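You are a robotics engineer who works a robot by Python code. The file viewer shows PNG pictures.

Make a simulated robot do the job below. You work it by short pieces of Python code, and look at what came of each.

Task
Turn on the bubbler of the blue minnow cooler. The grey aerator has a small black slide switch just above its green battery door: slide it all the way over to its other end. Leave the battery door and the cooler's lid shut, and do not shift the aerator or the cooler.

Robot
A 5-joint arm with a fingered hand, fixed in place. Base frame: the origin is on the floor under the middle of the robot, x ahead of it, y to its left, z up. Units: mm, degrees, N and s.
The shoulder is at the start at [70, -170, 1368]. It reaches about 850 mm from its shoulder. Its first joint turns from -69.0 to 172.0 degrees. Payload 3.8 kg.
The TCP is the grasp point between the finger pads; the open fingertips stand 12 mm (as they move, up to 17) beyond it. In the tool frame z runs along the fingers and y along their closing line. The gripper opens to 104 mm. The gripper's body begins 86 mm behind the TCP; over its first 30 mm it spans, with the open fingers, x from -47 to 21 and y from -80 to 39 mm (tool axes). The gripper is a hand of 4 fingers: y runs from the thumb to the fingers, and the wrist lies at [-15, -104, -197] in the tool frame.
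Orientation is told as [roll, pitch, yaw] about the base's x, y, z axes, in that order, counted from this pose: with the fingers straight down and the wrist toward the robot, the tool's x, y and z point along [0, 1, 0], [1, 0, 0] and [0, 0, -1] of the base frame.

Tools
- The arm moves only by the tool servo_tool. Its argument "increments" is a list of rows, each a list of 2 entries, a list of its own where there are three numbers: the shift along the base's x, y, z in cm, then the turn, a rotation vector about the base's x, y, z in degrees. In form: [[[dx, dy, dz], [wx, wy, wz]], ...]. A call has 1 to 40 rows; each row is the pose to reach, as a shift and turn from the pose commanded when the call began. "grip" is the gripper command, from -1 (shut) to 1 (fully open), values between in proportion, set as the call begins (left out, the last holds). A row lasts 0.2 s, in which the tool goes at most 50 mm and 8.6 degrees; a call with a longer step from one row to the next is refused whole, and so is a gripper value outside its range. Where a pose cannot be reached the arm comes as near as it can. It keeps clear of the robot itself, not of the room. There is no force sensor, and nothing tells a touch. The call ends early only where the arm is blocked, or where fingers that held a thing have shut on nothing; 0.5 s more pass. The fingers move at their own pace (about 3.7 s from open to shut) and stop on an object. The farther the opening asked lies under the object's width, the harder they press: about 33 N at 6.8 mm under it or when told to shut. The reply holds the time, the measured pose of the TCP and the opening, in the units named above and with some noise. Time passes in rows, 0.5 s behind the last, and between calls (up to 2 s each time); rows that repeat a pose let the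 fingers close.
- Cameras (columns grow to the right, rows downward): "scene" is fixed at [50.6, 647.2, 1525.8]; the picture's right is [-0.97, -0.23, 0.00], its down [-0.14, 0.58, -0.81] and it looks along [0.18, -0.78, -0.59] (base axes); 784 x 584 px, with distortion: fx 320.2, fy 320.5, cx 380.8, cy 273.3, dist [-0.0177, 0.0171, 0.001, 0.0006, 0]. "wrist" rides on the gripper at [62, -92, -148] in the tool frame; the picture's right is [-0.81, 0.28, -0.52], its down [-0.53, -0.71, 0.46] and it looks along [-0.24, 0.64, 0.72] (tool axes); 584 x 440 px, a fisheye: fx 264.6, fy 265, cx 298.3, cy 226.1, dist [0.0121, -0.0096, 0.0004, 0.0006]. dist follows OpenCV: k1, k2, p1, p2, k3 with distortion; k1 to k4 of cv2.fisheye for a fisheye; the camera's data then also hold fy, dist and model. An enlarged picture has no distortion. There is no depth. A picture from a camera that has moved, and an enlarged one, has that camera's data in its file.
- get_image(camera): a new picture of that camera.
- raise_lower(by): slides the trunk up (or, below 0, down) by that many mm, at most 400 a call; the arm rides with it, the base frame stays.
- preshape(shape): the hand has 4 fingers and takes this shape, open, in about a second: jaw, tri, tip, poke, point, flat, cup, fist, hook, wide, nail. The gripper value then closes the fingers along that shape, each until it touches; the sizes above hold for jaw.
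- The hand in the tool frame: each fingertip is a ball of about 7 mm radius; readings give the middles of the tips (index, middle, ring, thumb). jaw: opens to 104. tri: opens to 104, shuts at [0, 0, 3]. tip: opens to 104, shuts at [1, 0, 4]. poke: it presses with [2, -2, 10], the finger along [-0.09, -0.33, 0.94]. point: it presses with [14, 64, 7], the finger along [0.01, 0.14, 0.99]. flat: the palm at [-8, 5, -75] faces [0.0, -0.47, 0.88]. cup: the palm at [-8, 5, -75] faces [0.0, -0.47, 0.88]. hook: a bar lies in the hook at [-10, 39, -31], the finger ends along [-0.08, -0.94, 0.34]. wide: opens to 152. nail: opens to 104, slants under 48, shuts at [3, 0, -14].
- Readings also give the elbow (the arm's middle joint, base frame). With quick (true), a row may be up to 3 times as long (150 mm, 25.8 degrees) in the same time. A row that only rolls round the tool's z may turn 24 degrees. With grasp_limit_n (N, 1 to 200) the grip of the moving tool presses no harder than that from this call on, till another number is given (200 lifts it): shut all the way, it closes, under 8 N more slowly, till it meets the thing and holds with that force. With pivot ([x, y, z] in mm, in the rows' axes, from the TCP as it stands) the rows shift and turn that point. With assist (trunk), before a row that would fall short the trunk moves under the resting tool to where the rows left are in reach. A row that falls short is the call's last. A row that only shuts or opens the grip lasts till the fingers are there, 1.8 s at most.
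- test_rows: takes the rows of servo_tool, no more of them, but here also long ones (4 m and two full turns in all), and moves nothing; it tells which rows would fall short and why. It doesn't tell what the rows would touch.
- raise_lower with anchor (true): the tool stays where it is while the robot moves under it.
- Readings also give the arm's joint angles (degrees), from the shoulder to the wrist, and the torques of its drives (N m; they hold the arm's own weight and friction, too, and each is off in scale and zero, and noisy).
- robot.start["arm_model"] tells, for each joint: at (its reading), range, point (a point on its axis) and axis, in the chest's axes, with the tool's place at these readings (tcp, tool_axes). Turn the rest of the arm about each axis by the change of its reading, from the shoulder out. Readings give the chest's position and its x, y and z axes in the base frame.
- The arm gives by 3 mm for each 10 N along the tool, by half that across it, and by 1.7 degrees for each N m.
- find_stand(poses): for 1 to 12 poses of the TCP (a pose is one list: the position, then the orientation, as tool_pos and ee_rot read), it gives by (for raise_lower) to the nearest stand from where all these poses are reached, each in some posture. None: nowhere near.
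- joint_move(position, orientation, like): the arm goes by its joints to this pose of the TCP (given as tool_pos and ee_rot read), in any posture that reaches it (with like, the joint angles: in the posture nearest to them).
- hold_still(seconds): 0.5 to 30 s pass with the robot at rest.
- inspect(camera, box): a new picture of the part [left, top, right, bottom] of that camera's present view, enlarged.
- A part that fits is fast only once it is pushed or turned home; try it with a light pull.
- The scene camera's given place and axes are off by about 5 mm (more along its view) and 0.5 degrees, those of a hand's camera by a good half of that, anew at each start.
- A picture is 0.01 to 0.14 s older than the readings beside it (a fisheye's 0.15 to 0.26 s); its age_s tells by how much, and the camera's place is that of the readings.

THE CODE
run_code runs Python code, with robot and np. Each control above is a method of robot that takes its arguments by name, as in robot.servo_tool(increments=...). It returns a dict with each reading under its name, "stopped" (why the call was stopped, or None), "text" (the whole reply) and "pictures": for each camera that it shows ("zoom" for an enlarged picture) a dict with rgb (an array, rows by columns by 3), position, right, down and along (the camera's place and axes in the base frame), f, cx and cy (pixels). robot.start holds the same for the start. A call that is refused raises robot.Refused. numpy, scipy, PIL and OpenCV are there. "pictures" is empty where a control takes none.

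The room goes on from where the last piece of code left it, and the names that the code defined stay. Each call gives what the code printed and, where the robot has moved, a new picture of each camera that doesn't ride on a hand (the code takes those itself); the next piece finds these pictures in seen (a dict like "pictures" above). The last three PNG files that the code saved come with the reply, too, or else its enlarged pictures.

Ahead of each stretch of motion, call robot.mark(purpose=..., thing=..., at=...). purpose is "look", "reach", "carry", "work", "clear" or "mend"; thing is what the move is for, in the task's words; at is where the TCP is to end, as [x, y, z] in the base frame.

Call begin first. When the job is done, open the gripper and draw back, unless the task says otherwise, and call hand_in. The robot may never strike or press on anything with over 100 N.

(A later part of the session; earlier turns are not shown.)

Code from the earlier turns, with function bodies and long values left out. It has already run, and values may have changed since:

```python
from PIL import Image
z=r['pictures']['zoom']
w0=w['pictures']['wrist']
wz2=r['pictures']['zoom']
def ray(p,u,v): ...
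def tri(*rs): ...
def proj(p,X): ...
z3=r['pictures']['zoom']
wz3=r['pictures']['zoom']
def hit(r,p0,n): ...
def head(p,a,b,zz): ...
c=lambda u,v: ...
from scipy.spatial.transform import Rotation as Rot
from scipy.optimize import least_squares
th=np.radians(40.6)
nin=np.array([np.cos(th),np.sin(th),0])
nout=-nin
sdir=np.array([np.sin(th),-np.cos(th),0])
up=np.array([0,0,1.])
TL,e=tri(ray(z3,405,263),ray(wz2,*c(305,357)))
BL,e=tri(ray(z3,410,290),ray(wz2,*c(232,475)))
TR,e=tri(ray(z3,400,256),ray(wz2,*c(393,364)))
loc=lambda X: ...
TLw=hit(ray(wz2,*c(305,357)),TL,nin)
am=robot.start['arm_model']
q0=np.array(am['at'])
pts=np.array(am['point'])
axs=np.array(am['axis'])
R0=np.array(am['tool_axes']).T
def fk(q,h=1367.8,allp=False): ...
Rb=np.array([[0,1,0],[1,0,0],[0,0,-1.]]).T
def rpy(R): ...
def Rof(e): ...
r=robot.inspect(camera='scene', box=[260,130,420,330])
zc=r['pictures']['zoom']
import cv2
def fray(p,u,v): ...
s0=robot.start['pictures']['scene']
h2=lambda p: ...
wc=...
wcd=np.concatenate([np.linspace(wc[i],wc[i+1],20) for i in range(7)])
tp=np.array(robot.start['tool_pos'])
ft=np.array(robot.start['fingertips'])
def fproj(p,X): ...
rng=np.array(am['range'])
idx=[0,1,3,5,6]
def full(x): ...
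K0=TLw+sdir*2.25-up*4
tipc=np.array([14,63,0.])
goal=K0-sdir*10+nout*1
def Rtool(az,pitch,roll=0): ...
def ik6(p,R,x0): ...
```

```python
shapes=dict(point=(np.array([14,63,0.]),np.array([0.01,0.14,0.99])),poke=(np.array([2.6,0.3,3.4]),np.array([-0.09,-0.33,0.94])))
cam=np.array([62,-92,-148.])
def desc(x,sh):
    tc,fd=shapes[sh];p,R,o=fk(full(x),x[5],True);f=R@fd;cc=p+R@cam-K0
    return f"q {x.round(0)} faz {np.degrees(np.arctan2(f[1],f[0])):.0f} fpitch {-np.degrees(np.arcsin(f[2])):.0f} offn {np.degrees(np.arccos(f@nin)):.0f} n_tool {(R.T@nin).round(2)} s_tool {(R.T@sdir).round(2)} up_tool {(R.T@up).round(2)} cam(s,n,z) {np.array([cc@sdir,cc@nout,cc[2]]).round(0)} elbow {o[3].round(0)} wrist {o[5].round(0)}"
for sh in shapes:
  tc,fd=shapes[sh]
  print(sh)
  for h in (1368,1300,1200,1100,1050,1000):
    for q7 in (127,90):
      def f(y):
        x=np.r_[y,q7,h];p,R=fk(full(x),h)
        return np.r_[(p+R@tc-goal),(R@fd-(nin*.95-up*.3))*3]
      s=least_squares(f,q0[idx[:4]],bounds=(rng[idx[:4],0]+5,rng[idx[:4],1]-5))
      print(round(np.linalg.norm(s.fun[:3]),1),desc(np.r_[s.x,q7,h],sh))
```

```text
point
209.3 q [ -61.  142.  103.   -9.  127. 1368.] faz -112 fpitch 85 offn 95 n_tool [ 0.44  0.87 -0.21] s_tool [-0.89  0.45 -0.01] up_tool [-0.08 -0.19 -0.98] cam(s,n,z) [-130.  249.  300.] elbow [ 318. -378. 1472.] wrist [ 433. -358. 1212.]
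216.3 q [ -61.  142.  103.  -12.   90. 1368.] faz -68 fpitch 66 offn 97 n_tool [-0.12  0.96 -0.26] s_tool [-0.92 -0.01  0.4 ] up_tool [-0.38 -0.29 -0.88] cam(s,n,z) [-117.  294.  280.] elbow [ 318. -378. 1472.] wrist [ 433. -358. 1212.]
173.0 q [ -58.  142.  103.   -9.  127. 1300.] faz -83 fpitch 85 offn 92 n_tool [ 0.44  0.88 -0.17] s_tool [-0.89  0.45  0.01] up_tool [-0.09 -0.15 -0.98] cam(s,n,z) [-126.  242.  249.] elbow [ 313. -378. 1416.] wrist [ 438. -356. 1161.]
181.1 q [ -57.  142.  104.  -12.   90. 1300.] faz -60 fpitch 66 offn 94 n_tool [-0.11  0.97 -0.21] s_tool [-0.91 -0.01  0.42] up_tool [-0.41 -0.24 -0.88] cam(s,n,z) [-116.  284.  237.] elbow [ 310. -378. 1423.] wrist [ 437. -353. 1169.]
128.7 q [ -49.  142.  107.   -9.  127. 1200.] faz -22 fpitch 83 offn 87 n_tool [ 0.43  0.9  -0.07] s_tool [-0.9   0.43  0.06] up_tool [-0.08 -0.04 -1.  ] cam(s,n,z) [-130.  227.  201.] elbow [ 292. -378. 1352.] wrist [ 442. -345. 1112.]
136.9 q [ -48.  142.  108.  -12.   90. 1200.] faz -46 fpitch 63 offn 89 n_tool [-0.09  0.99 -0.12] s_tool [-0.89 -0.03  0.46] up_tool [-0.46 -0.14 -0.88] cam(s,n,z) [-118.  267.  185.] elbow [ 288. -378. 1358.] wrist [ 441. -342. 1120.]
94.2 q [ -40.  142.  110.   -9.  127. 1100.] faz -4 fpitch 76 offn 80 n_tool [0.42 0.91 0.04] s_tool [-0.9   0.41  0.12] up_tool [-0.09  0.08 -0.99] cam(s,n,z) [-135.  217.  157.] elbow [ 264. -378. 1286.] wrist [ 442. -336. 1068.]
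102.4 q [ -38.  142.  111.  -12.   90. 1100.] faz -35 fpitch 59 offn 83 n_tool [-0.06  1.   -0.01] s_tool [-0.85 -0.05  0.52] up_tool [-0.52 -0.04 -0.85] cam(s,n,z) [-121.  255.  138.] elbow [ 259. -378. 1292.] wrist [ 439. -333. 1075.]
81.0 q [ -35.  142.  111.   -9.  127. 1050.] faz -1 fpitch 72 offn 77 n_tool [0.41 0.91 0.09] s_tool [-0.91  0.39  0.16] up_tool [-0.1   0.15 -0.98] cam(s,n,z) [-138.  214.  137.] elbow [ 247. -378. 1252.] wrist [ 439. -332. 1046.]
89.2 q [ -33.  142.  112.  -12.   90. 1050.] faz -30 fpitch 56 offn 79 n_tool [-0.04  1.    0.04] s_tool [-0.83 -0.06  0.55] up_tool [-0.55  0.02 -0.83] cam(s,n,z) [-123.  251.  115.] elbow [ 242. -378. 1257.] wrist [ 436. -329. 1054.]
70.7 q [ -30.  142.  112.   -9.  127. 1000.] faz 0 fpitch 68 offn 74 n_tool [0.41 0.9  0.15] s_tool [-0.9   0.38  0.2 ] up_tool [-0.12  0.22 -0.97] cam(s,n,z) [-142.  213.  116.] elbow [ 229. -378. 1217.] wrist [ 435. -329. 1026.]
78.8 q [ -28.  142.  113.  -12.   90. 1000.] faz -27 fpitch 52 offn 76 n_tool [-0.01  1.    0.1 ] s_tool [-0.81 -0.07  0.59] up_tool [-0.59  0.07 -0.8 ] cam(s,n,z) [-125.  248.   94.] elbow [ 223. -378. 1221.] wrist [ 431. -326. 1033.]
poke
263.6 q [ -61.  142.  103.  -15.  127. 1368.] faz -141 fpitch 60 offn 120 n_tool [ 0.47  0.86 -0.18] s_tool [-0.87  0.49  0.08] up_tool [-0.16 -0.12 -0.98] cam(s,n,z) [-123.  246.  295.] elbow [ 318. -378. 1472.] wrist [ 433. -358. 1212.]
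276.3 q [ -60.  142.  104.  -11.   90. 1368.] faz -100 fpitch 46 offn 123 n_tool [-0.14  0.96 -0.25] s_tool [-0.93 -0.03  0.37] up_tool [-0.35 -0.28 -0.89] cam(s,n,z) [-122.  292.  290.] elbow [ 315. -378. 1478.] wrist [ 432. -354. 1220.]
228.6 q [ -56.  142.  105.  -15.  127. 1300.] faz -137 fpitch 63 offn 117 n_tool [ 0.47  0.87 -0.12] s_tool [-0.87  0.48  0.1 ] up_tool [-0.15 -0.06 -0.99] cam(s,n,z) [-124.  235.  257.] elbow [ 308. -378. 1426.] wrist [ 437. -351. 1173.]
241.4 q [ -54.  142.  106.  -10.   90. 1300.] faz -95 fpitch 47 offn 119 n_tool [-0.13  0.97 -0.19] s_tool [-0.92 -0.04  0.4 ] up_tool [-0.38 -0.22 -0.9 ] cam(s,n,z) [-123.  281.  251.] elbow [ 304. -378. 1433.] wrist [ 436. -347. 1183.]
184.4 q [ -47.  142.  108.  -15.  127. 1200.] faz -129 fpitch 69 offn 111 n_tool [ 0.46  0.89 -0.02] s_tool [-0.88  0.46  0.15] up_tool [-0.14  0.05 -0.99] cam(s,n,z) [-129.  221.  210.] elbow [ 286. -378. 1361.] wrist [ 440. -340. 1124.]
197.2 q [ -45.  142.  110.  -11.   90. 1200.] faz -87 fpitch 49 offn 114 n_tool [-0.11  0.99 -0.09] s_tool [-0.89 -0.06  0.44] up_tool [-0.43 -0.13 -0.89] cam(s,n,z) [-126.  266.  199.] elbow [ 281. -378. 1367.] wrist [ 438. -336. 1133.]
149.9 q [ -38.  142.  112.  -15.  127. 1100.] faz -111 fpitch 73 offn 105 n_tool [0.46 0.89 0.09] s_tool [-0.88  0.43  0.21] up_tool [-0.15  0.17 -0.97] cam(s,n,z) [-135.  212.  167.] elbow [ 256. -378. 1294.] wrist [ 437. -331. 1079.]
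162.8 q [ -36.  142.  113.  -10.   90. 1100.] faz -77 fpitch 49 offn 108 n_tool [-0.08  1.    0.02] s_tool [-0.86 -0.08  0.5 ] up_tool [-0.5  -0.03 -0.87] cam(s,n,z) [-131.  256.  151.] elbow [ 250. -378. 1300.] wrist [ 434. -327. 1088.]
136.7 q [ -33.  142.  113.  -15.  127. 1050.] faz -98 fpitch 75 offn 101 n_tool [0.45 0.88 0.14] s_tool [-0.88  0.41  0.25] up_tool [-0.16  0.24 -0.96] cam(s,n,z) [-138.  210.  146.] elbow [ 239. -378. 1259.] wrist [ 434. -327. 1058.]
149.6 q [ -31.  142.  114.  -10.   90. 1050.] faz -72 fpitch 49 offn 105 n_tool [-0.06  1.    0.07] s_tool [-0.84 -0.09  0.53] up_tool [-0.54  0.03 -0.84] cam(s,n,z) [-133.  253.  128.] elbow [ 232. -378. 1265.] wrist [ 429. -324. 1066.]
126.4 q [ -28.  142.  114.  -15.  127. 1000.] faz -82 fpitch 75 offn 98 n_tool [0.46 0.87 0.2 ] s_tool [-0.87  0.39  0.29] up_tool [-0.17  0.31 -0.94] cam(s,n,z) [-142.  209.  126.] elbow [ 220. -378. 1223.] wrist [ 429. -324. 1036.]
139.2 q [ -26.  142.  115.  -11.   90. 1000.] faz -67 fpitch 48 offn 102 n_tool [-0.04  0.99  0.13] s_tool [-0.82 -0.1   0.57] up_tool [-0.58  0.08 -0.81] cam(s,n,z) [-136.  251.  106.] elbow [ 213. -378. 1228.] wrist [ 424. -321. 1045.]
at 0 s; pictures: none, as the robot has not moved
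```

```python
for sh in shapes:
  tc,fd=shapes[sh]
  print(sh)
  for h in (1368,):
    for q7 in (45,70,90,110):
     for hp in (15,25,35):
      def f(y):
        x=np.r_[y,q7,h];p,R=fk(full(x),h)
        return np.r_[(p+R@tc-goal),((R@np.array([0,.6019,.7986]))[2]+np.sin(np.radians(hp)))*30]
      s=least_squares(f,[20,10,50,10],bounds=(rng[idx[:4],0]+5,rng[idx[:4],1]-5))
      print(hp,round(np.linalg.norm(s.fun[:3]),1),desc(np.r_[s.x,q7,h],sh))
for p in [(378,294),(450,368),(520,440),(660,582)]: print('wall foot',hit(fray(s0,*p),[0,0,0],up))
```

```text
point
15 0.0 q [  15.    5.   47.   13.   45. 1368.] faz 20 fpitch 35 offn 40 n_tool [0.65 0.19 0.74] s_tool [-0.44  0.88  0.16] up_tool [ 0.62  0.43 -0.65] cam(s,n,z) [-192.  109.   59.] elbow [ 189. -199. 1050.] wrist [ 426. -217.  893.]
25 0.0 q [  13.    5.   61.   -9.   45. 1368.] faz 23 fpitch 45 offn 47 n_tool [0.73 0.23 0.65] s_tool [-0.37  0.93  0.09] up_tool [ 0.58  0.3  -0.76] cam(s,n,z) [-185.   96.   93.] elbow [ 173. -200. 1045.] wrist [ 436. -214.  937.]
35 0.0 q [  13.    5.   69.  -27.   45. 1368.] faz 27 fpitch 54 offn 55 n_tool [0.81 0.24 0.54] s_tool [-0.29  0.96  0.01] up_tool [ 0.52  0.16 -0.84] cam(s,n,z) [-173.   80.  124.] elbow [ 178. -199. 1046.] wrist [ 454. -211.  979.]
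15 0.0 q [  16.    4.   46.   13.   70. 1368.] faz 27 fpitch 24 offn 27 n_tool [ 0.45 -0.01  0.89] s_tool [-0.14  0.99  0.07] up_tool [ 0.88  0.15 -0.44] cam(s,n,z) [-181.  111.   84.] elbow [ 190. -191. 1050.] wrist [ 426. -205.  891.]
25 0.0 q [  13.    4.   61.   -8.   70. 1368.] faz 29 fpitch 33 offn 34 n_tool [ 0.56 -0.    0.83] s_tool [-0.03  1.    0.02] up_tool [ 0.83  0.04 -0.56] cam(s,n,z) [-170.   96.  116.] elbow [ 173. -192. 1044.] wrist [ 436. -203.  935.]
35 0.0 q [  13.    4.   69.  -27.   70. 1368.] faz 33 fpitch 41 offn 42 n_tool [ 0.66 -0.01  0.75] s_tool [ 0.06  1.   -0.04] up_tool [ 0.75 -0.07 -0.66] cam(s,n,z) [-156.   78.  145.] elbow [ 177. -192. 1045.] wrist [ 454. -201.  977.]
15 0.0 q [  15.    3.   48.   12.   90. 1368.] faz 28 fpitch 14 offn 18 n_tool [ 0.22 -0.1   0.97] s_tool [0.14 0.99 0.07] up_tool [ 0.96 -0.12 -0.23] cam(s,n,z) [-166.  119.   99.] elbow [ 188. -186. 1049.] wrist [ 427. -196.  893.]
25 0.0 q [  13.    3.   61.   -9.   90. 1368.] faz 30 fpitch 23 offn 25 n_tool [ 0.35 -0.12  0.93] s_tool [0.25 0.97 0.04] up_tool [ 0.9  -0.22 -0.37] cam(s,n,z) [-154.  103.  131.] elbow [ 173. -186. 1044.] wrist [ 437. -195.  937.]
35 0.0 q [  14.    3.   69.  -27.   90. 1368.] faz 32 fpitch 31 offn 32 n_tool [ 0.46 -0.17  0.87] s_tool [ 0.35  0.94 -0.  ] up_tool [ 0.82 -0.31 -0.49] cam(s,n,z) [-138.   82.  159.] elbow [ 178. -186. 1046.] wrist [ 455. -193.  979.]
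15 0.0 q [  15.    2.   50.   10.  110. 1368.] faz 26 fpitch 4 offn 15 n_tool [-0.02 -0.12  0.99] s_tool [0.39 0.91 0.12] up_tool [ 0.92 -0.39 -0.03] cam(s,n,z) [-150.  131.  109.] elbow [ 185. -181. 1047.] wrist [ 428. -188.  900.]
25 0.0 q [  13.    2.   63.  -10.  110. 1368.] faz 27 fpitch 13 offn 19 n_tool [ 0.09 -0.18  0.98] s_tool [0.5  0.86 0.11] up_tool [ 0.86 -0.48 -0.17] cam(s,n,z) [-136.  113.  140.] elbow [ 173. -182. 1044.] wrist [ 440. -187.  943.]
35 0.0 q [  14.    2.   69.  -28.  110. 1368.] faz 28 fpitch 22 offn 25 n_tool [ 0.2  -0.25  0.95] s_tool [0.59 0.8  0.09] up_tool [ 0.78 -0.54 -0.31] cam(s,n,z) [-119.   92.  167.] elbow [ 181. -181. 1046.] wrist [ 459. -186.  984.]
poke
15 0.0 q [  21.    7.   46.    7.   45. 1368.] faz 47 fpitch 56 offn 56 n_tool [0.67 0.18 0.72] s_tool [-0.44  0.88  0.19] up_tool [ 0.6   0.45 -0.66] cam(s,n,z) [-147.   87.   94.] elbow [ 220. -211. 1065.] wrist [ 470. -237.  931.]
25 0.0 q [  21.    7.   54.  -11.   45. 1368.] faz 60 fpitch 61 offn 63 n_tool [0.75 0.21 0.63] s_tool [-0.36  0.93  0.12] up_tool [ 0.56  0.32 -0.77] cam(s,n,z) [-135.   71.  120.] elbow [ 220. -211. 1065.] wrist [ 486. -234.  966.]
35 0.0 q [  24.    7.   57.  -26.   45. 1368.] faz 77 fpitch 64 offn 70 n_tool [0.82 0.22 0.53] s_tool [-0.28  0.96  0.04] up_tool [ 0.5   0.17 -0.85] cam(s,n,z) [-120.   52.  142.] elbow [ 233. -210. 1072.] wrist [ 508. -231.  999.]
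15 0.0 q [  23.    7.   40.   12.   70. 1368.] faz 55 fpitch 36 offn 38 n_tool [ 0.48 -0.03  0.88] s_tool [-0.15  0.98  0.12] up_tool [ 0.86  0.19 -0.47] cam(s,n,z) [-127.  102.  104.] elbow [ 228. -211. 1069.] wrist [ 465. -240.  914.]
25 0.0 q [  21.    7.   51.   -8.   70. 1368.] faz 61 fpitch 41 offn 44 n_tool [ 0.59 -0.03  0.81] s_tool [-0.05  1.    0.07] up_tool [ 0.8   0.08 -0.59] cam(s,n,z) [-115.   85.  130.] elbow [ 218. -212. 1064.] wrist [ 479. -237.  951.]
35 0.0 q [  22.    7.   56.  -24.   70. 1368.] faz 68 fpitch 44 offn 51 n_tool [ 0.69 -0.05  0.72] s_tool [0.06 1.   0.01] up_tool [ 0.72 -0.04 -0.69] cam(s,n,z) [-100.   65.  151.] elbow [ 226. -211. 1068.] wrist [ 498. -234.  985.]
15 0.0 q [  25.    7.   33.   17.   90. 1368.] faz 55 fpitch 18 offn 23 n_tool [ 0.26 -0.13  0.96] s_tool [0.11 0.99 0.11] up_tool [ 0.96 -0.07 -0.27] cam(s,n,z) [-112.  118.  105.] elbow [ 239. -209. 1075.] wrist [ 462. -238.  900.]
25 0.0 q [  21.    7.   48.   -5.   90. 1368.] faz 57 fpitch 24 offn 29 n_tool [ 0.38 -0.16  0.91] s_tool [0.22 0.97 0.08] up_tool [ 0.9  -0.17 -0.4 ] cam(s,n,z) [-100.  101.  130.] elbow [ 219. -210. 1064.] wrist [ 473. -235.  938.]
35 0.0 q [  22.    7.   55.  -22.   90. 1368.] faz 60 fpitch 29 offn 34 n_tool [ 0.48 -0.21  0.85] s_tool [0.33 0.94 0.05] up_tool [ 0.81 -0.26 -0.52] cam(s,n,z) [-85.  82. 151.] elbow [ 221. -210. 1066.] wrist [ 490. -232.  973.]
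15 0.0 q [  28.    6.   24.   23.  110. 1368.] faz 51 fpitch 1 offn 11 n_tool [-0.   -0.17  0.99] s_tool [0.36 0.92 0.16] up_tool [ 0.93 -0.35 -0.06] cam(s,n,z) [-98. 135.  97.] elbow [ 254. -204. 1084.] wrist [ 459. -232.  887.]
25 0.0 q [  21.    6.   45.   -2.  110. 1368.] faz 52 fpitch 8 offn 13 n_tool [ 0.12 -0.23  0.97] s_tool [0.46 0.88 0.15] up_tool [ 0.88 -0.43 -0.21] cam(s,n,z) [-86. 119. 123.] elbow [ 220. -206. 1064.] wrist [ 468. -230.  926.]
35 0.0 q [  21.    6.   54.  -20.  110. 1368.] faz 52 fpitch 14 offn 18 n_tool [ 0.22 -0.3   0.93] s_tool [0.56 0.82 0.13] up_tool [ 0.8  -0.49 -0.35] cam(s,n,z) [-72. 101. 145.] elbow [ 218. -206. 1063.] wrist [ 483. -227.  962.]
wall foot [  487.08 -1117.93     0.  ]
wall foot [ -70.92 -571.91    0.  ]
wall foot [-417.23 -232.8     0.  ]
wall foot [-824.15  155.08    0.  ]
at 0 s; pictures: none, as the robot has not moved
```

```python
wn=np.array([1,1,0])/2**.5
sb=hit(ray(zc,*h2((805,62))),[-70-10,-572-10,0],wn);print('sill back',sb)
for p in [(755,72),(1190,300)]:
    X=hit(ray(zc,*h2(p)),sb,up);print('sill front',X,(X-[-80,-582,0])@wn)
H=1367.8
hax=np.array([0,.6019,.7986])
def iktip(g,hp,q7,h=H,x0=[15,5,65,-15]):
    def f(y):
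        p,R=fk(full(np.r_[y,q7]),h)
        return np.r_[(p+R@tipc-g),((R@hax)[2]+np.sin(np.radians(hp)))*100]
    s=least_squares(f,x0);return np.r_[s.x,q7]
pre=K0-sdir*13+nout*42+up*10
qpre=iktip(pre,32,80);print(desc(np.r_[qpre,H],'point'))
qg=iktip(goal,32,80);print(desc(np.r_[qg,H],'point'))
qs=q0[idx]
print('linear joints')
for t in np.linspace(0,1,9):
    p,R,o=fk(full(qs+(qpre-qs)*t),H,True);print((p+R@tipc).round(0),p.round(0),o[3].round(0),round((o[3]-[-80,-582,0])@wn))
N=22
p_s,R_s=fk(full(qs));t_s=p_s+R_s@tipc
u=(pre-t_s)/np.linalg.norm(pre-t_s)
def cost(v):
    Q=np.vstack([qs,qs,v.reshape(-1,5),qpre,qpre])
    T=np.array([(lambda a:a[0]+a[1]@tipc)(fk(full(q))) for q in Q])
    dev=(T-t_s)-np.outer((T-t_s)@u,u)
    return np.r_[np.diff(Q,2,axis=0).ravel()*3,np.diff(Q,axis=0).ravel()*1,np.diff(T,2,axis=0).ravel()*1.5,dev.ravel()*.04]
v0=np.array([qs+(qpre-qs)*t for t in np.linspace(0,1,N+1)[1:-1]]).ravel()
s=least_squares(cost,v0,max_nfev=15)
Q=np.vstack([s.x.reshape(-1,5),qpre])
rows=[];pp,RR=p_s,R_s
for q in Q:
    p,R,o=fk(full(q),H,True)
    rows.append([((p-p_s)/10).tolist(),Rot.from_matrix(R@R_s.T).as_rotvec(degrees=True).tolist()])
    print(q.round(0),(p+R@tipc).round(0),'step',round(np.linalg.norm(p-pp),1),round(np.degrees(Rot.from_matrix(R@RR.T).magnitude()),1),'elbow',o[3].round(0),round((o[3]-[-80,-582,0])@wn),'wrist',o[5].round(0));pp,RR=p,R
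print(robot.test_rows(increments=rows)['text'])
```

```text
sill back [  802.34 -1464.34   983.62]
sill front [  842.67 -1410.12   983.62] 66.85468138321647
sill front [ 257.49 -819.9   983.62] 70.41855180632709
q [   6.    6.   77.  -26.   80. 1368.] faz 30 fpitch 35 offn 37 n_tool [ 0.57 -0.09  0.82] s_tool [0.15 0.99 0.01] up_tool [ 0.81 -0.12 -0.57] cam(s,n,z) [-160.  122.  152.] elbow [ 137. -206. 1036.] wrist [ 415. -216.  975.]
q [  13.    3.   67.  -22.   80. 1368.] faz 32 fpitch 34 offn 35 n_tool [ 0.54 -0.09  0.84] s_tool [ 0.18  0.98 -0.01] up_tool [ 0.82 -0.16 -0.55] cam(s,n,z) [-152.   86.  145.] elbow [ 174. -189. 1044.] wrist [ 448. -197.  965.]
linear joints
[ 464. -267. 1029.] [ 401. -281. 1029.] [ 251. -440. 1467.] 334
[ 510. -337. 1058.] [ 447. -340. 1047.] [ 181. -484. 1436.] 254
[ 533. -408. 1074.] [ 472. -399. 1054.] [ 118. -506. 1381.] 194
[ 539. -466. 1067.] [ 483. -446. 1043.] [  70. -505. 1311.] 161
[ 539. -500. 1036.] [ 488. -469. 1010.] [  44. -481. 1233.] 159
[ 544. -499.  986.] [ 499. -460.  963.] [  41. -435. 1157.] 189
[ 564. -456.  929.] [ 522. -411.  911.] [  59. -371. 1093.] 248
[ 602. -369.  883.] [ 560. -321.  872.] [  94. -293. 1051.] 328
[ 650. -241.  865.] [ 607. -193.  861.] [ 137. -206. 1036.] 419
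[-52. 124. 135. -44. 126.] [ 463. -269. 1030.] step 1.7 2.1 elbow [ 238. -450. 1461.] 318 wrist [ 294. -301. 1225.]
[-51. 119. 135. -43. 124.] [ 462. -273. 1031.] step 2.5 3.7 elbow [ 216. -466. 1449.] 291 wrist [ 289. -310. 1222.]
[-49. 112. 134. -40. 122.] [ 461. -279. 1032.] step 2.7 4.9 elbow [ 186. -484. 1430.] 258 wrist [ 283. -320. 1217.]
[-47. 104. 133. -38. 120.] [ 461. -285. 1032.] step 2.8 5.8 elbow [ 151. -498. 1403.] 223 wrist [ 275. -331. 1208.]
[-45.  95. 132. -36. 117.] [ 462. -291. 1032.] step 3.5 6.5 elbow [ 114. -507. 1370.] 190 wrist [ 266. -340. 1196.]
[-42.  86. 131. -34. 114.] [ 464. -297. 1031.] step 5.0 6.9 elbow [  77. -508. 1332.] 163 wrist [ 257. -347. 1181.]
[-40.  77. 129. -31. 111.] [ 467. -303. 1028.] step 7.0 7.1 elbow [  43. -500. 1290.] 145 wrist [ 250. -350. 1163.]
[-37.  67. 127. -29. 108.] [ 472. -307. 1024.] step 9.4 7.2 elbow [  15. -483. 1246.] 137 wrist [ 245. -349. 1143.]
[-34.  58. 124. -28. 105.] [ 479. -311. 1018.] step 12.2 7.0 elbow [  -5. -458. 1203.] 141 wrist [ 243. -344. 1121.]
[-31.  50. 121. -26. 102.] [ 489. -312. 1010.] step 15.2 6.5 elbow [ -17. -428. 1163.] 154 wrist [ 245. -335. 1100.]
[-27.  42. 118. -25.  99.] [ 500. -312. 1000.] step 18.1 5.9 elbow [ -20. -395. 1128.] 175 wrist [ 252. -324. 1079.]
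[-24.  34. 115. -24.  97.] [ 513. -309.  988.] step 20.8 5.0 elbow [ -14. -362. 1099.] 202 wrist [ 263. -310. 1060.]
[-20.  28. 111. -24.  94.] [ 528. -305.  975.] step 22.9 4.1 elbow [  -3. -331. 1077.] 232 wrist [ 278. -296. 1043.]
[-16.  23. 107. -23.  92.] [ 545. -298.  960.] step 24.3 3.3 elbow [  12. -303. 1060.] 262 wrist [ 294. -282. 1028.]
[-12.  19. 102. -23.  90.] [ 562. -291.  944.] step 24.9 2.5 elbow [  30. -279. 1048.] 292 wrist [ 313. -269. 1015.]
[ -9.  15.  98. -24.  88.] [ 580. -282.  929.] step 24.8 2.1 elbow [  49. -260. 1040.] 319 wrist [ 332. -257. 1005.]
[ -5.  13.  93. -24.  86.] [ 596. -273.  913.] step 23.8 1.8 elbow [  69. -243. 1035.] 345 wrist [ 351. -246.  996.]
[ -2.  10.  89. -24.  84.] [ 612. -264.  899.] step 22.0 1.7 elbow [  88. -231. 1033.] 367 wrist [ 369. -237.  988.]
[  1.   9.  85. -25.  83.] [ 626. -256.  887.] step 19.4 1.6 elbow [ 105. -221. 1033.] 386 wrist [ 385. -229.  983.]
[  3.   7.  81. -25.  82.] [ 637. -249.  877.] step 15.9 1.5 elbow [ 120. -213. 1034.] 402 wrist [ 399. -223.  979.]
[  5.   7.  79. -26.  81.] [ 646. -244.  869.] step 11.6 1.2 elbow [ 131. -209. 1035.] 413 wrist [ 410. -219.  976.]
[  6.   6.  77. -26.  80.] [ 650. -241.  865.] step 6.3 0.7 elbow [ 137. -206. 1036.] 419 wrist [ 415. -216.  975.]
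every row is in reach
fingertips at the last pose, as now bent (base frame): [[645.0, -237.0, 857.0], [637.0, -242.0, 843.0], [626.0, -248.0, 831.0], [574.0, -145.0, 867.0]]
at 0 s; pictures: scene
```

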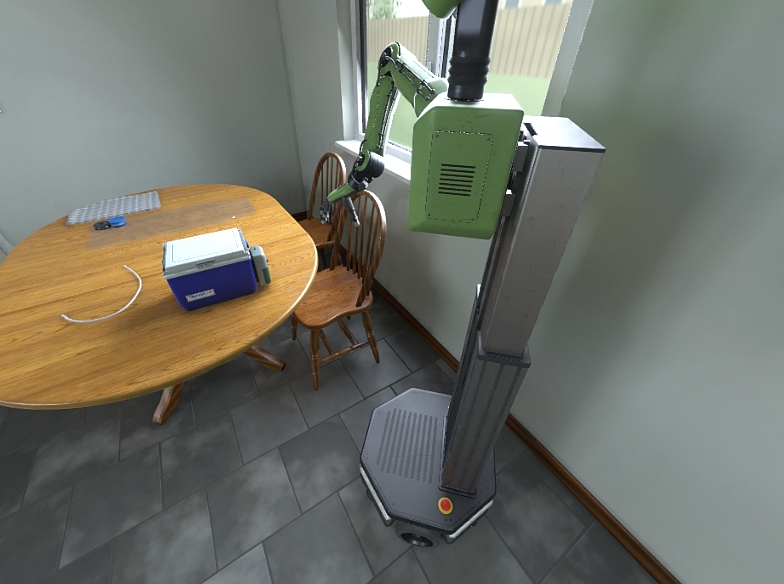

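```python
def cost2(v):
    E=np.array([(fk(full(q),H,True)[2][3]-[-80,-582,0])@wn for q in v.reshape(-1,5)])
    return np.r_[cost(v),np.maximum(0,170-E)*.5]
N=20
v0=np.array([qs+(qpre-qs)*t for t in np.linspace(0,1,N+1)[1:-1]]).ravel()
s=least_squares(cost2,v0,max_nfev=15)
Q=np.vstack([s.x.reshape(-1,5),qpre])
rows=[];pp,RR=p_s,R_s;mx=0
for q in Q:
    p,R,o=fk(full(q),H,True)
    rows.append([((p-p_s)/10).tolist(),Rot.from_matrix(R@R_s.T).as_rotvec(degrees=True).tolist()])
    a=np.degrees(Rot.from_matrix(R@RR.T).magnitude());mx=max(mx,a)
    print(q.round(0),(p+R@tipc).round(0),'step',round(np.linalg.norm(p-pp),1),round(a,1),round((o[3]-[-80,-582,0])@wn));pp,RR=p,R
t=robot.test_rows(increments=rows)['text'];print(t)
if mx<8.5 and t.startswith('every row'):
    robot.mark(purpose='reach',thing='slide switch of the aerator',at=[float(x) for x in pp])
    r=robot.preshape(shape='point');print(r['text'])
    r=robot.servo_tool(increments=rows);print(r['text'])
    cmd_p,cmd_R=pp,RR
    r1=r
    w1=robot.get_image(camera='wrist')['pictures']['wrist']
    Image.fromarray(w1['rgb']).resize((1168,880),Image.LANCZOS).save('a.png')
    print(fproj(w1,K0))
```

```text
[-52. 124. 135. -44. 126.] [ 465. -270. 1031.] step 2.7 2.0 317
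[-50. 119. 135. -43. 124.] [ 467. -276. 1035.] step 4.6 3.5 289
[-48. 112. 134. -41. 121.] [ 470. -283. 1040.] step 5.7 4.8 254
[-45. 103. 132. -38. 117.] [ 474. -292. 1044.] step 6.5 5.8 218
[-42.  94. 131. -36. 114.] [ 480. -300. 1048.] step 7.1 6.7 185
[-38.  84. 129. -33. 110.] [ 486. -309. 1050.] step 8.1 7.6 160
[-35.  73. 127. -31. 107.] [ 493. -315. 1049.] step 10.2 8.4 145
[-31.  62. 124. -29. 103.] [ 502. -320. 1044.] step 13.6 8.7 146
[-27.  52. 121. -27. 100.] [ 512. -322. 1036.] step 17.3 8.0 161
[-23.  42. 117. -26.  97.] [ 524. -321. 1024.] step 20.5 6.9 186
[-19.  34. 113. -25.  94.] [ 538. -317. 1008.] step 23.3 5.7 216
[-16.  28. 109. -24.  92.] [ 553. -310.  990.] step 25.5 4.6 249
[-12.  22. 104. -24.  90.] [ 569. -301.  971.] step 26.8 3.7 281
[ -9.  18. 100. -24.  88.] [ 585. -291.  951.] step 27.2 3.0 311
[ -5.  14.  95. -24.  86.] [ 600. -281.  931.] step 26.6 2.5 338
[ -2.  11.  90. -24.  84.] [ 615. -270.  912.] step 24.9 2.3 363
[  1.   9.  86. -25.  83.] [ 628. -260.  895.] step 22.1 2.1 384
[  3.   8.  82. -25.  81.] [ 638. -251.  881.] step 18.3 1.9 400
[  5.   7.  79. -26.  81.] [ 646. -244.  871.] step 13.3 1.5 413
[  6.   6.  77. -26.  80.] [ 650. -241.  865.] step 7.3 0.8 419
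every row is in reach
fingertips at the last pose, as now bent (base frame): [[645.0, -237.0, 857.0], [637.0, -242.0, 843.0], [626.0, -248.0, 831.0], [574.0, -145.0, 867.0]]
at 0 s; pictures: scene
```

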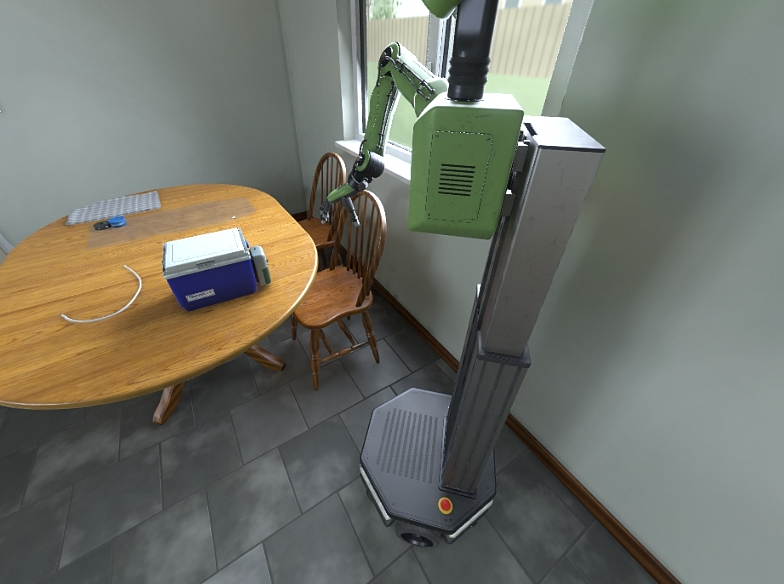

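```python
from scipy.interpolate import CubicSpline
Q2=CubicSpline(np.linspace(0,1,N+1),np.vstack([qs,Q]))(np.linspace(0,1,24)[1:])
rows=[];pp,RR=p_s,R_s;mx=0
for q in Q2:
    p,R=fk(full(q),H)
    rows.append([((p-p_s)/10).tolist(),Rot.from_matrix(R@R_s.T).as_rotvec(degrees=True).tolist()])
    mx=max(mx,np.degrees(Rot.from_matrix(R@RR.T).magnitude()));pp,RR=p,R
t=robot.test_rows(increments=rows)['text'];print(t,mx)
if mx<8.5 and t.startswith('every row'):
    robot.mark(purpose='reach',thing='slide switch of the aerator',at=[float(x) for x in pp])
    r=robot.preshape(shape='point');print(r['text'])
    r=robot.servo_tool(increments=rows);print(r['text'])
    cmd_p,cmd_R=pp,RR
    r1=r
    w1=robot.get_image(camera='wrist')['pictures']['wrist']
    Image.fromarray(w1['rgb']).resize((1168,880),Image.LANCZOS).save('a.png')
    print(fproj(w1,K0),cmd_p,rpy(cmd_R))
```

```text
every row is in reach
fingertips at the last pose, as now bent (base frame): [[645.0, -237.0, 857.0], [637.0, -242.0, 843.0], [626.0, -248.0, 831.0], [574.0, -145.0, 867.0]] 7.554051812332373
time_s: 1.6
tool_pos: [400.5, -280.7, 1028.5]
ee_rot: [0.0, 0.0, 0.0]
finger_gap: 0.0
shape: point
fingertips: [[14.0, 61.2, 0.3], [-10.2, -8.1, -51.1], [-24.8, -9.9, -60.0], [17.4, 32.5, -27.1]]
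joint angles: [-53.0, 127.0, 0.0, 135.5, 0.0, -45.5, 127.0]
joint torques: [11.09, 7.98, -0.27, 0.77, -0.05, -0.18, 0.0]
elbow: [249.9, -439.1, 1466.0]
trunk travel left (down, up): [-820.0, 120.0]
chest position: [0.7, -0.3, 1367.8]
chest axes: [[1.0, 0.0, 0.0], [0.0, 1.0, 0.0003], [0.0, -0.0003, 1.0]]
time_s: 6.7
tool_pos: [607.9, -192.1, 861.5]
ee_rot: [54.8, 7.0, -54.8]
finger_gap: 96.1
shape: point
fingertips: [[13.9, 61.5, -0.1], [-9.6, -7.4, -56.9], [-24.5, -9.9, -61.9], [17.2, 30.7, -27.7]]
joint angles: [6.4, 6.1, 0.0, 77.2, 0.0, -25.9, 80.2]
joint torques: [10.56, 3.49, -0.18, 6.21, -0.05, 0.77, -0.04]
elbow: [136.2, -205.2, 1036.0]
joints allow a turn about the tool's z of: [0.0, 0.0]
trunk travel left (down, up): [-820.0, 120.0]
chest position: [0.7, -0.1, 1367.8]
chest axes: [[1.0, 0.0, 0.0], [0.0, 1.0, 0.0001], [0.0, -0.0001, 1.0]]
[270.38 207.25] [ 606.72 -193.19  861.32] [ 54.62   6.75 -54.74]
at 7 s; pictures: scene, a.png
```

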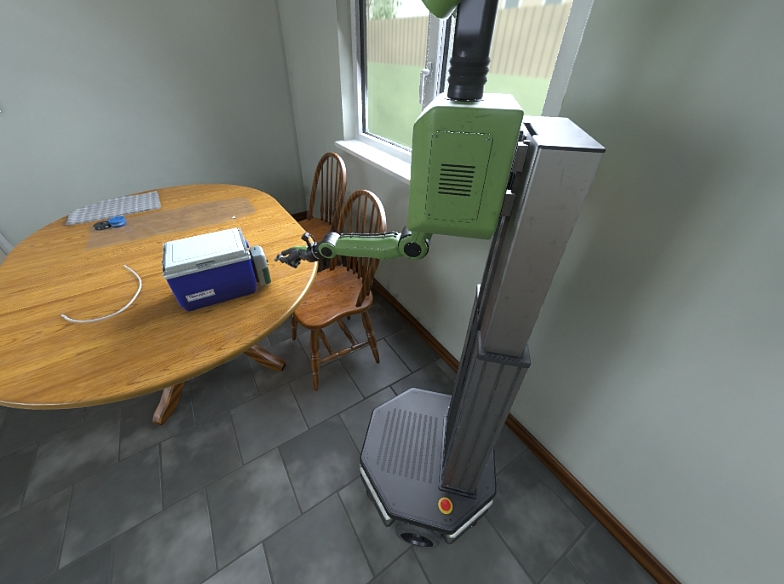

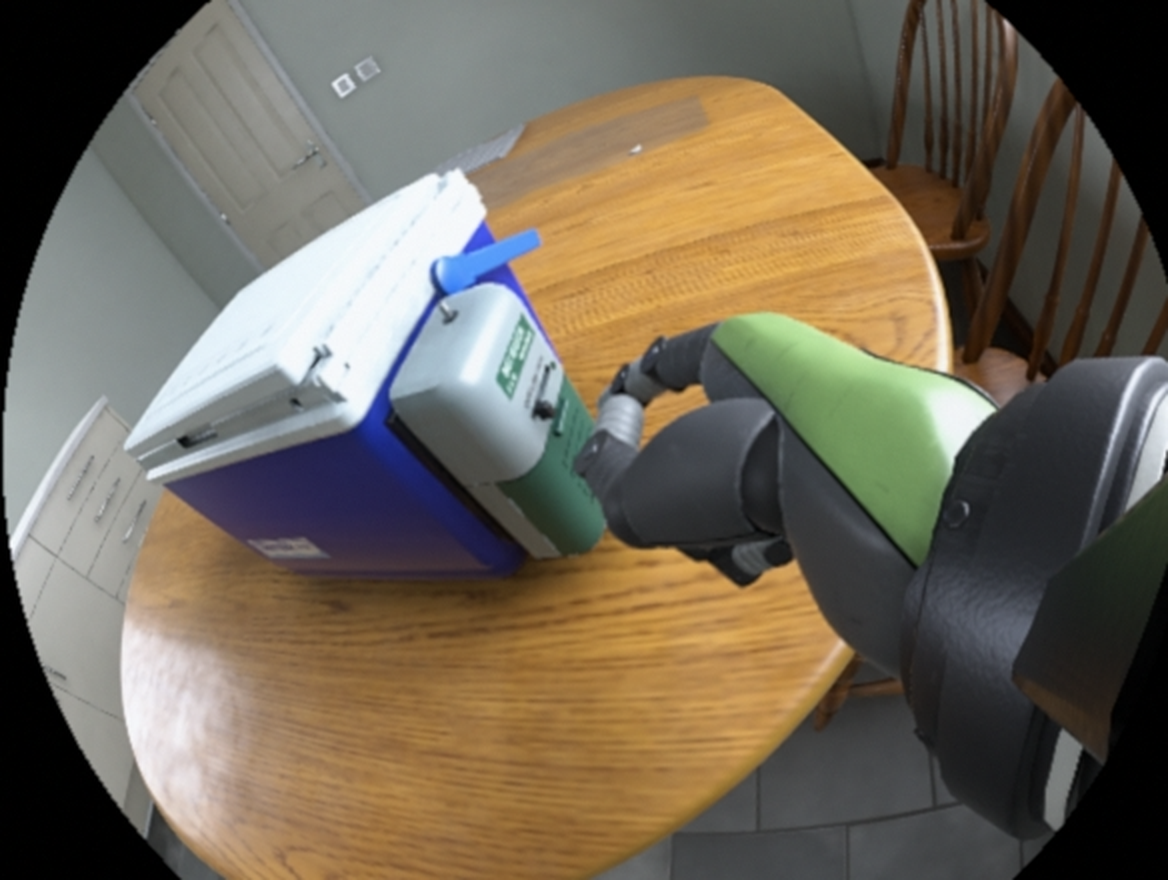

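```python
from PIL import ImageDraw
def zoom(camn,box):
    r=robot.inspect(camera=camn,box=box);return r['pictures']['zoom'],r
wa,ra=zoom('wrist',[245,160,335,250])
wb,rb=zoom('wrist',[252,177,296,221])
sa,rs=zoom('scene',[250,240,300,278])
print(ra.keys())
def tipw(r,i=0): return np.array(r['tool_pos'])+Rof(r['ee_rot'])@np.array(r['fingertips'][i])
T=tipw(r1);print(T,tipw(r1,3))
def show(p,name,balls=(),dots=(),sc=2,crop=None):
    im=Image.fromarray(p['rgb']);o=np.zeros(2)
    if crop: im=im.crop(crop);o=np.array(crop[:2])
    im=im.resize((im.width*sc,im.height*sc),Image.BICUBIC);d=ImageDraw.Draw(im)
    for X in balls:
        v=X-p['position'];v/=np.linalg.norm(v);a=np.cross(v,up);a/=np.linalg.norm(a);b=np.cross(v,a)
        for t in np.linspace(0,2*np.pi,40):
            u_=(proj(p,X+7*(a*np.cos(t)+b*np.sin(t)))-o+.5)*sc-.5;d.ellipse([*(u_-1),*(u_+1)],fill='red')
    for X in dots:
        u_=(proj(p,X)-o+.5)*sc-.5;d.ellipse([*(u_-2),*(u_+2)],fill='yellow')
    im.save(name)
kc=[TLw,TLw+sdir*4.5,TLw-up*8,TLw-up*8+sdir*4.5]
show(wa,'a.png',[T,tipw(r1,3)],kc);show(wb,'b.png',[],kc);show(sa,'c.png',[T,tipw(r1,3)],kc)
for p in (wa,wb,sa):print({k:v for k,v in p.items() if k!='rgb'})
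```

```text
dict_keys(['stopped', 'text', '6.28 times; it has an f, cx and cy of its own', 'pictures'])
[ 650.37 -238.55  865.34] [ 617.18 -227.32  887.56]
{'position': array([ 493.7, -179.2, 1006.8]), 'right': array([-0.6 , -0.7 , -0.39]), 'down': array([-0.4 ,  0.69, -0.61]), 'along': array([ 0.69, -0.2 , -0.69]), 'f': 1662.9, 'cx': 346.6, 'cy': 430.5, 'age_s': 0.216}
{'position': array([ 493.7, -179.2, 1006.8]), 'right': array([-0.6 , -0.7 , -0.39]), 'down': array([-0.4 ,  0.69, -0.61]), 'along': array([ 0.69, -0.2 , -0.69]), 'f': 2178.6, 'cx': 496.0, 'cy': 519.0, 'age_s': 0.216}
{'position': array([  50.6,  647.2, 1525.8]), 'right': array([-0.97, -0.23,  0.  ]), 'down': array([-0.14,  0.58, -0.81]), 'along': array([ 0.18, -0.78, -0.59]), 'f': 4818.9, 'cx': 1988.2, 'cy': 508.2, 'age_s': 0.097}
at 7 s; pictures: a.png, b.png, c.png
```

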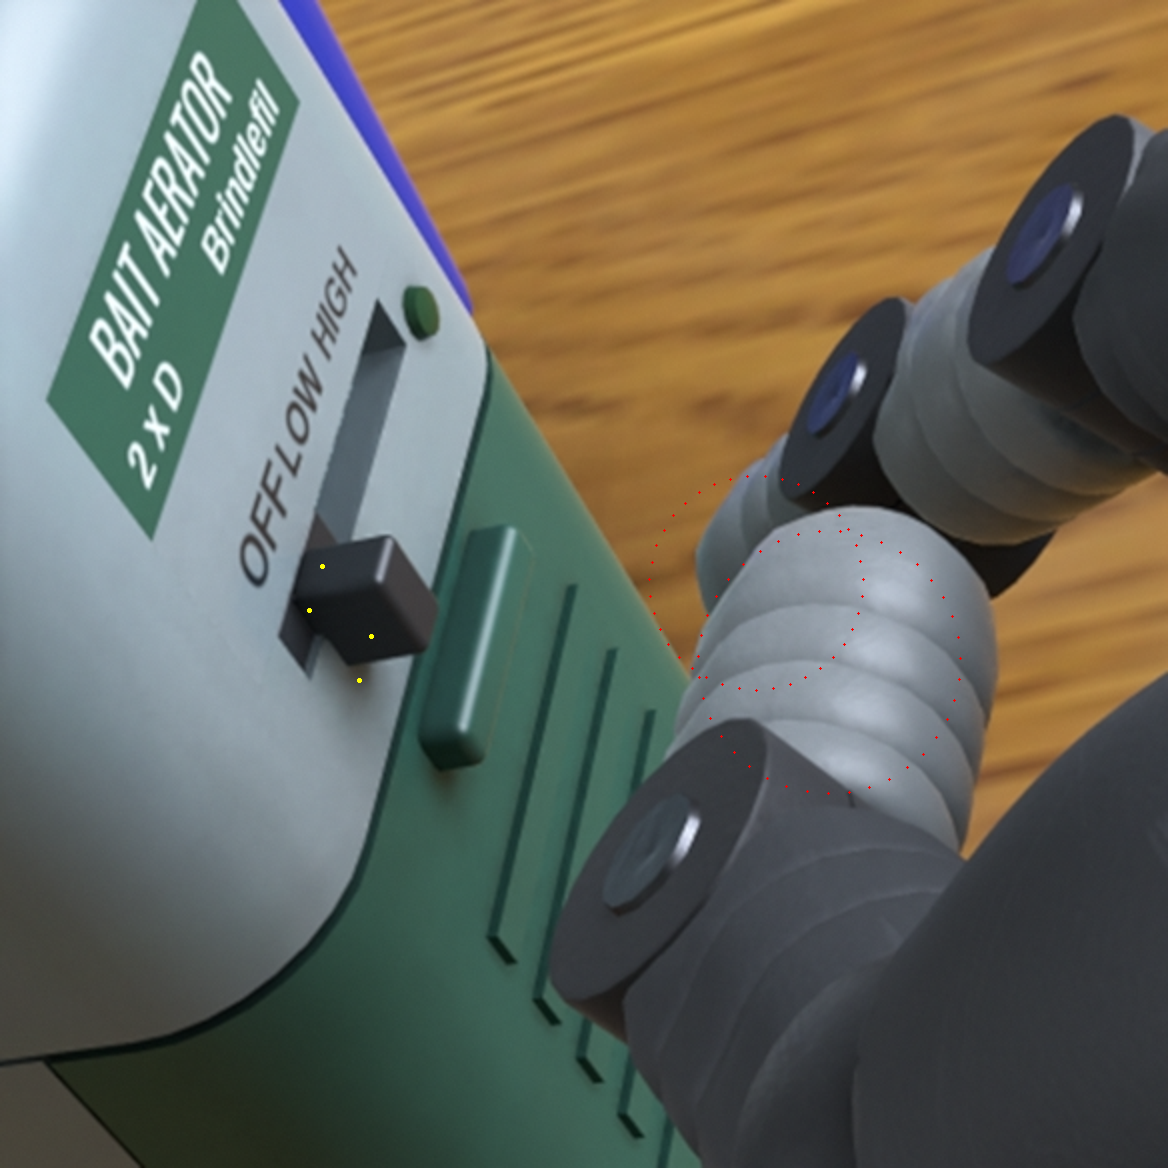

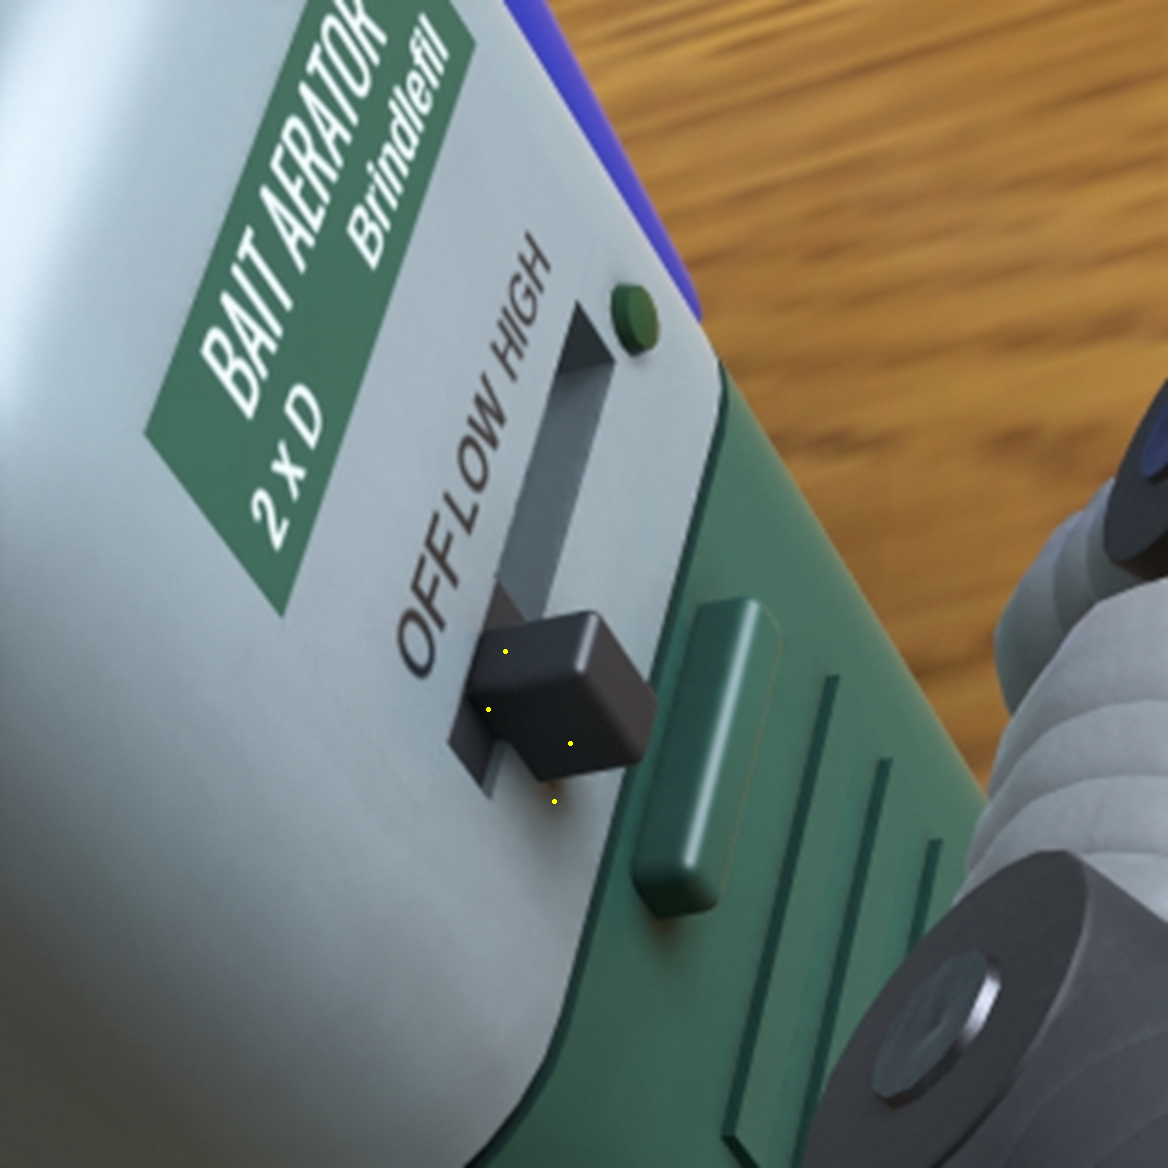

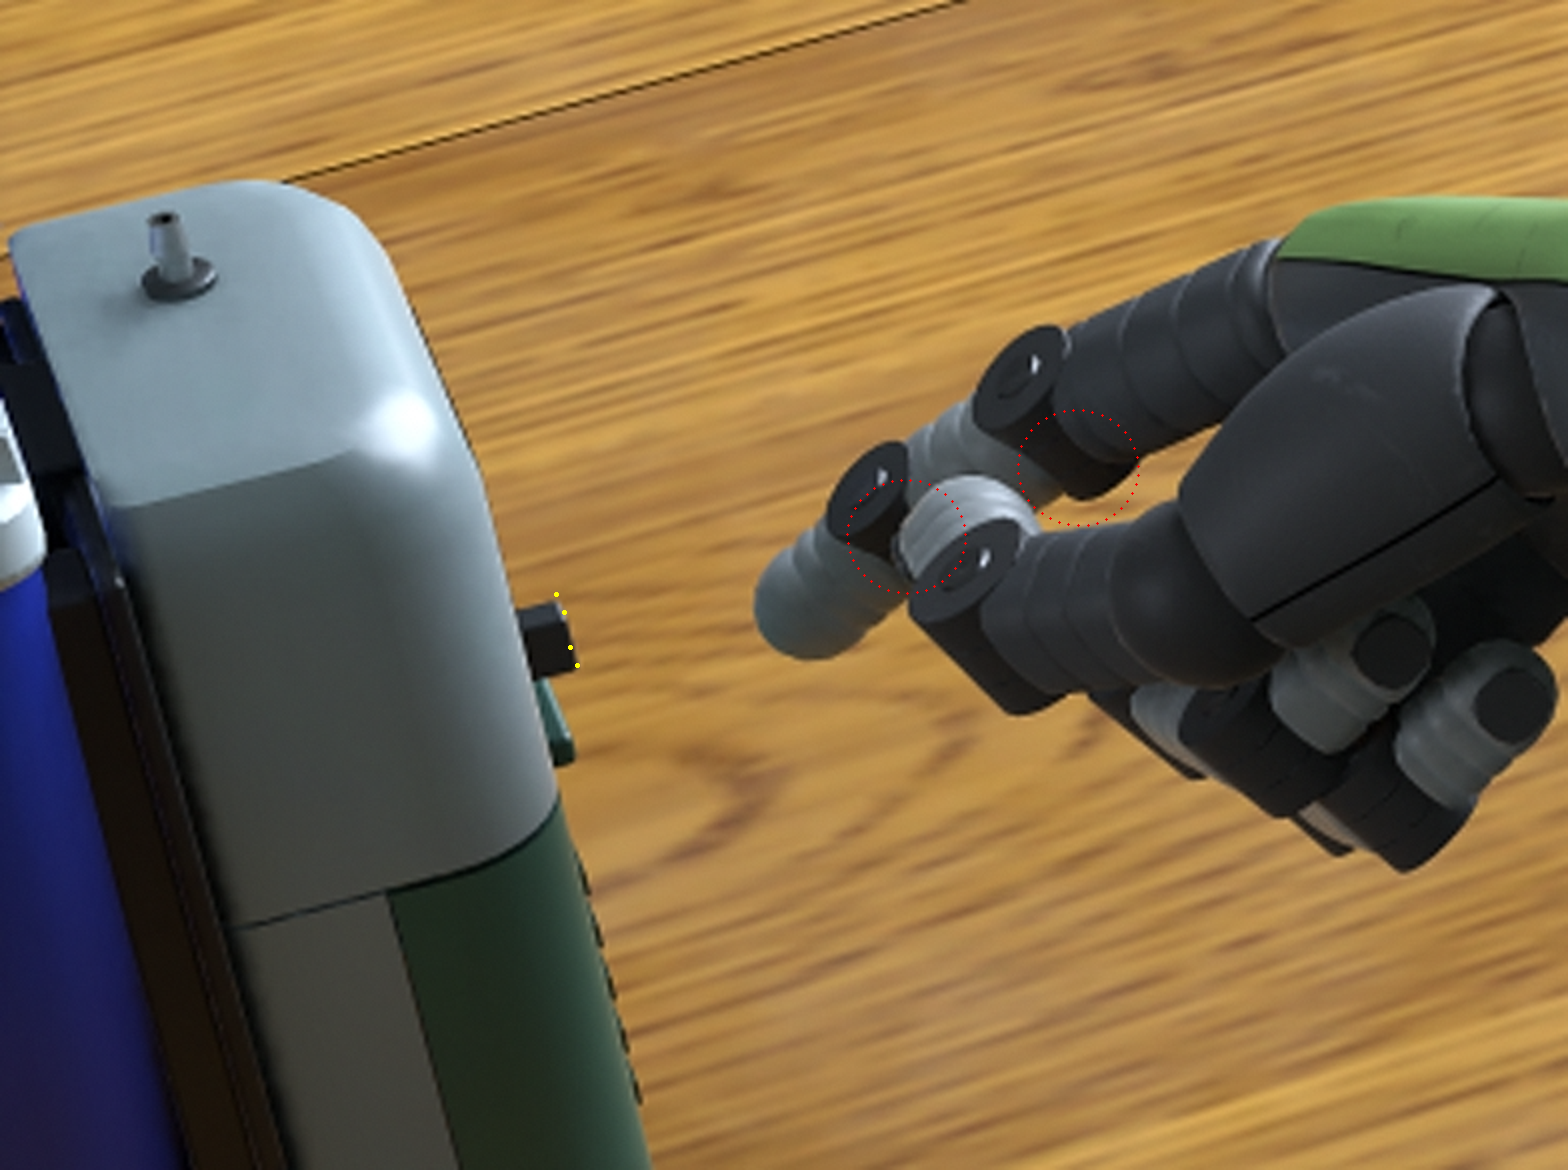

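```python
wc_,_=zoom('wrist',[180,130,320,290])
wd_,_=zoom('wrist',[100,150,220,300])
show(wc_,'a.png');show(wd_,'b.png')
show(zc,'c.png',sc=8,crop=(320,220,470,300))
```

```text
at 7 s; pictures: a.png, b.png, c.png
```

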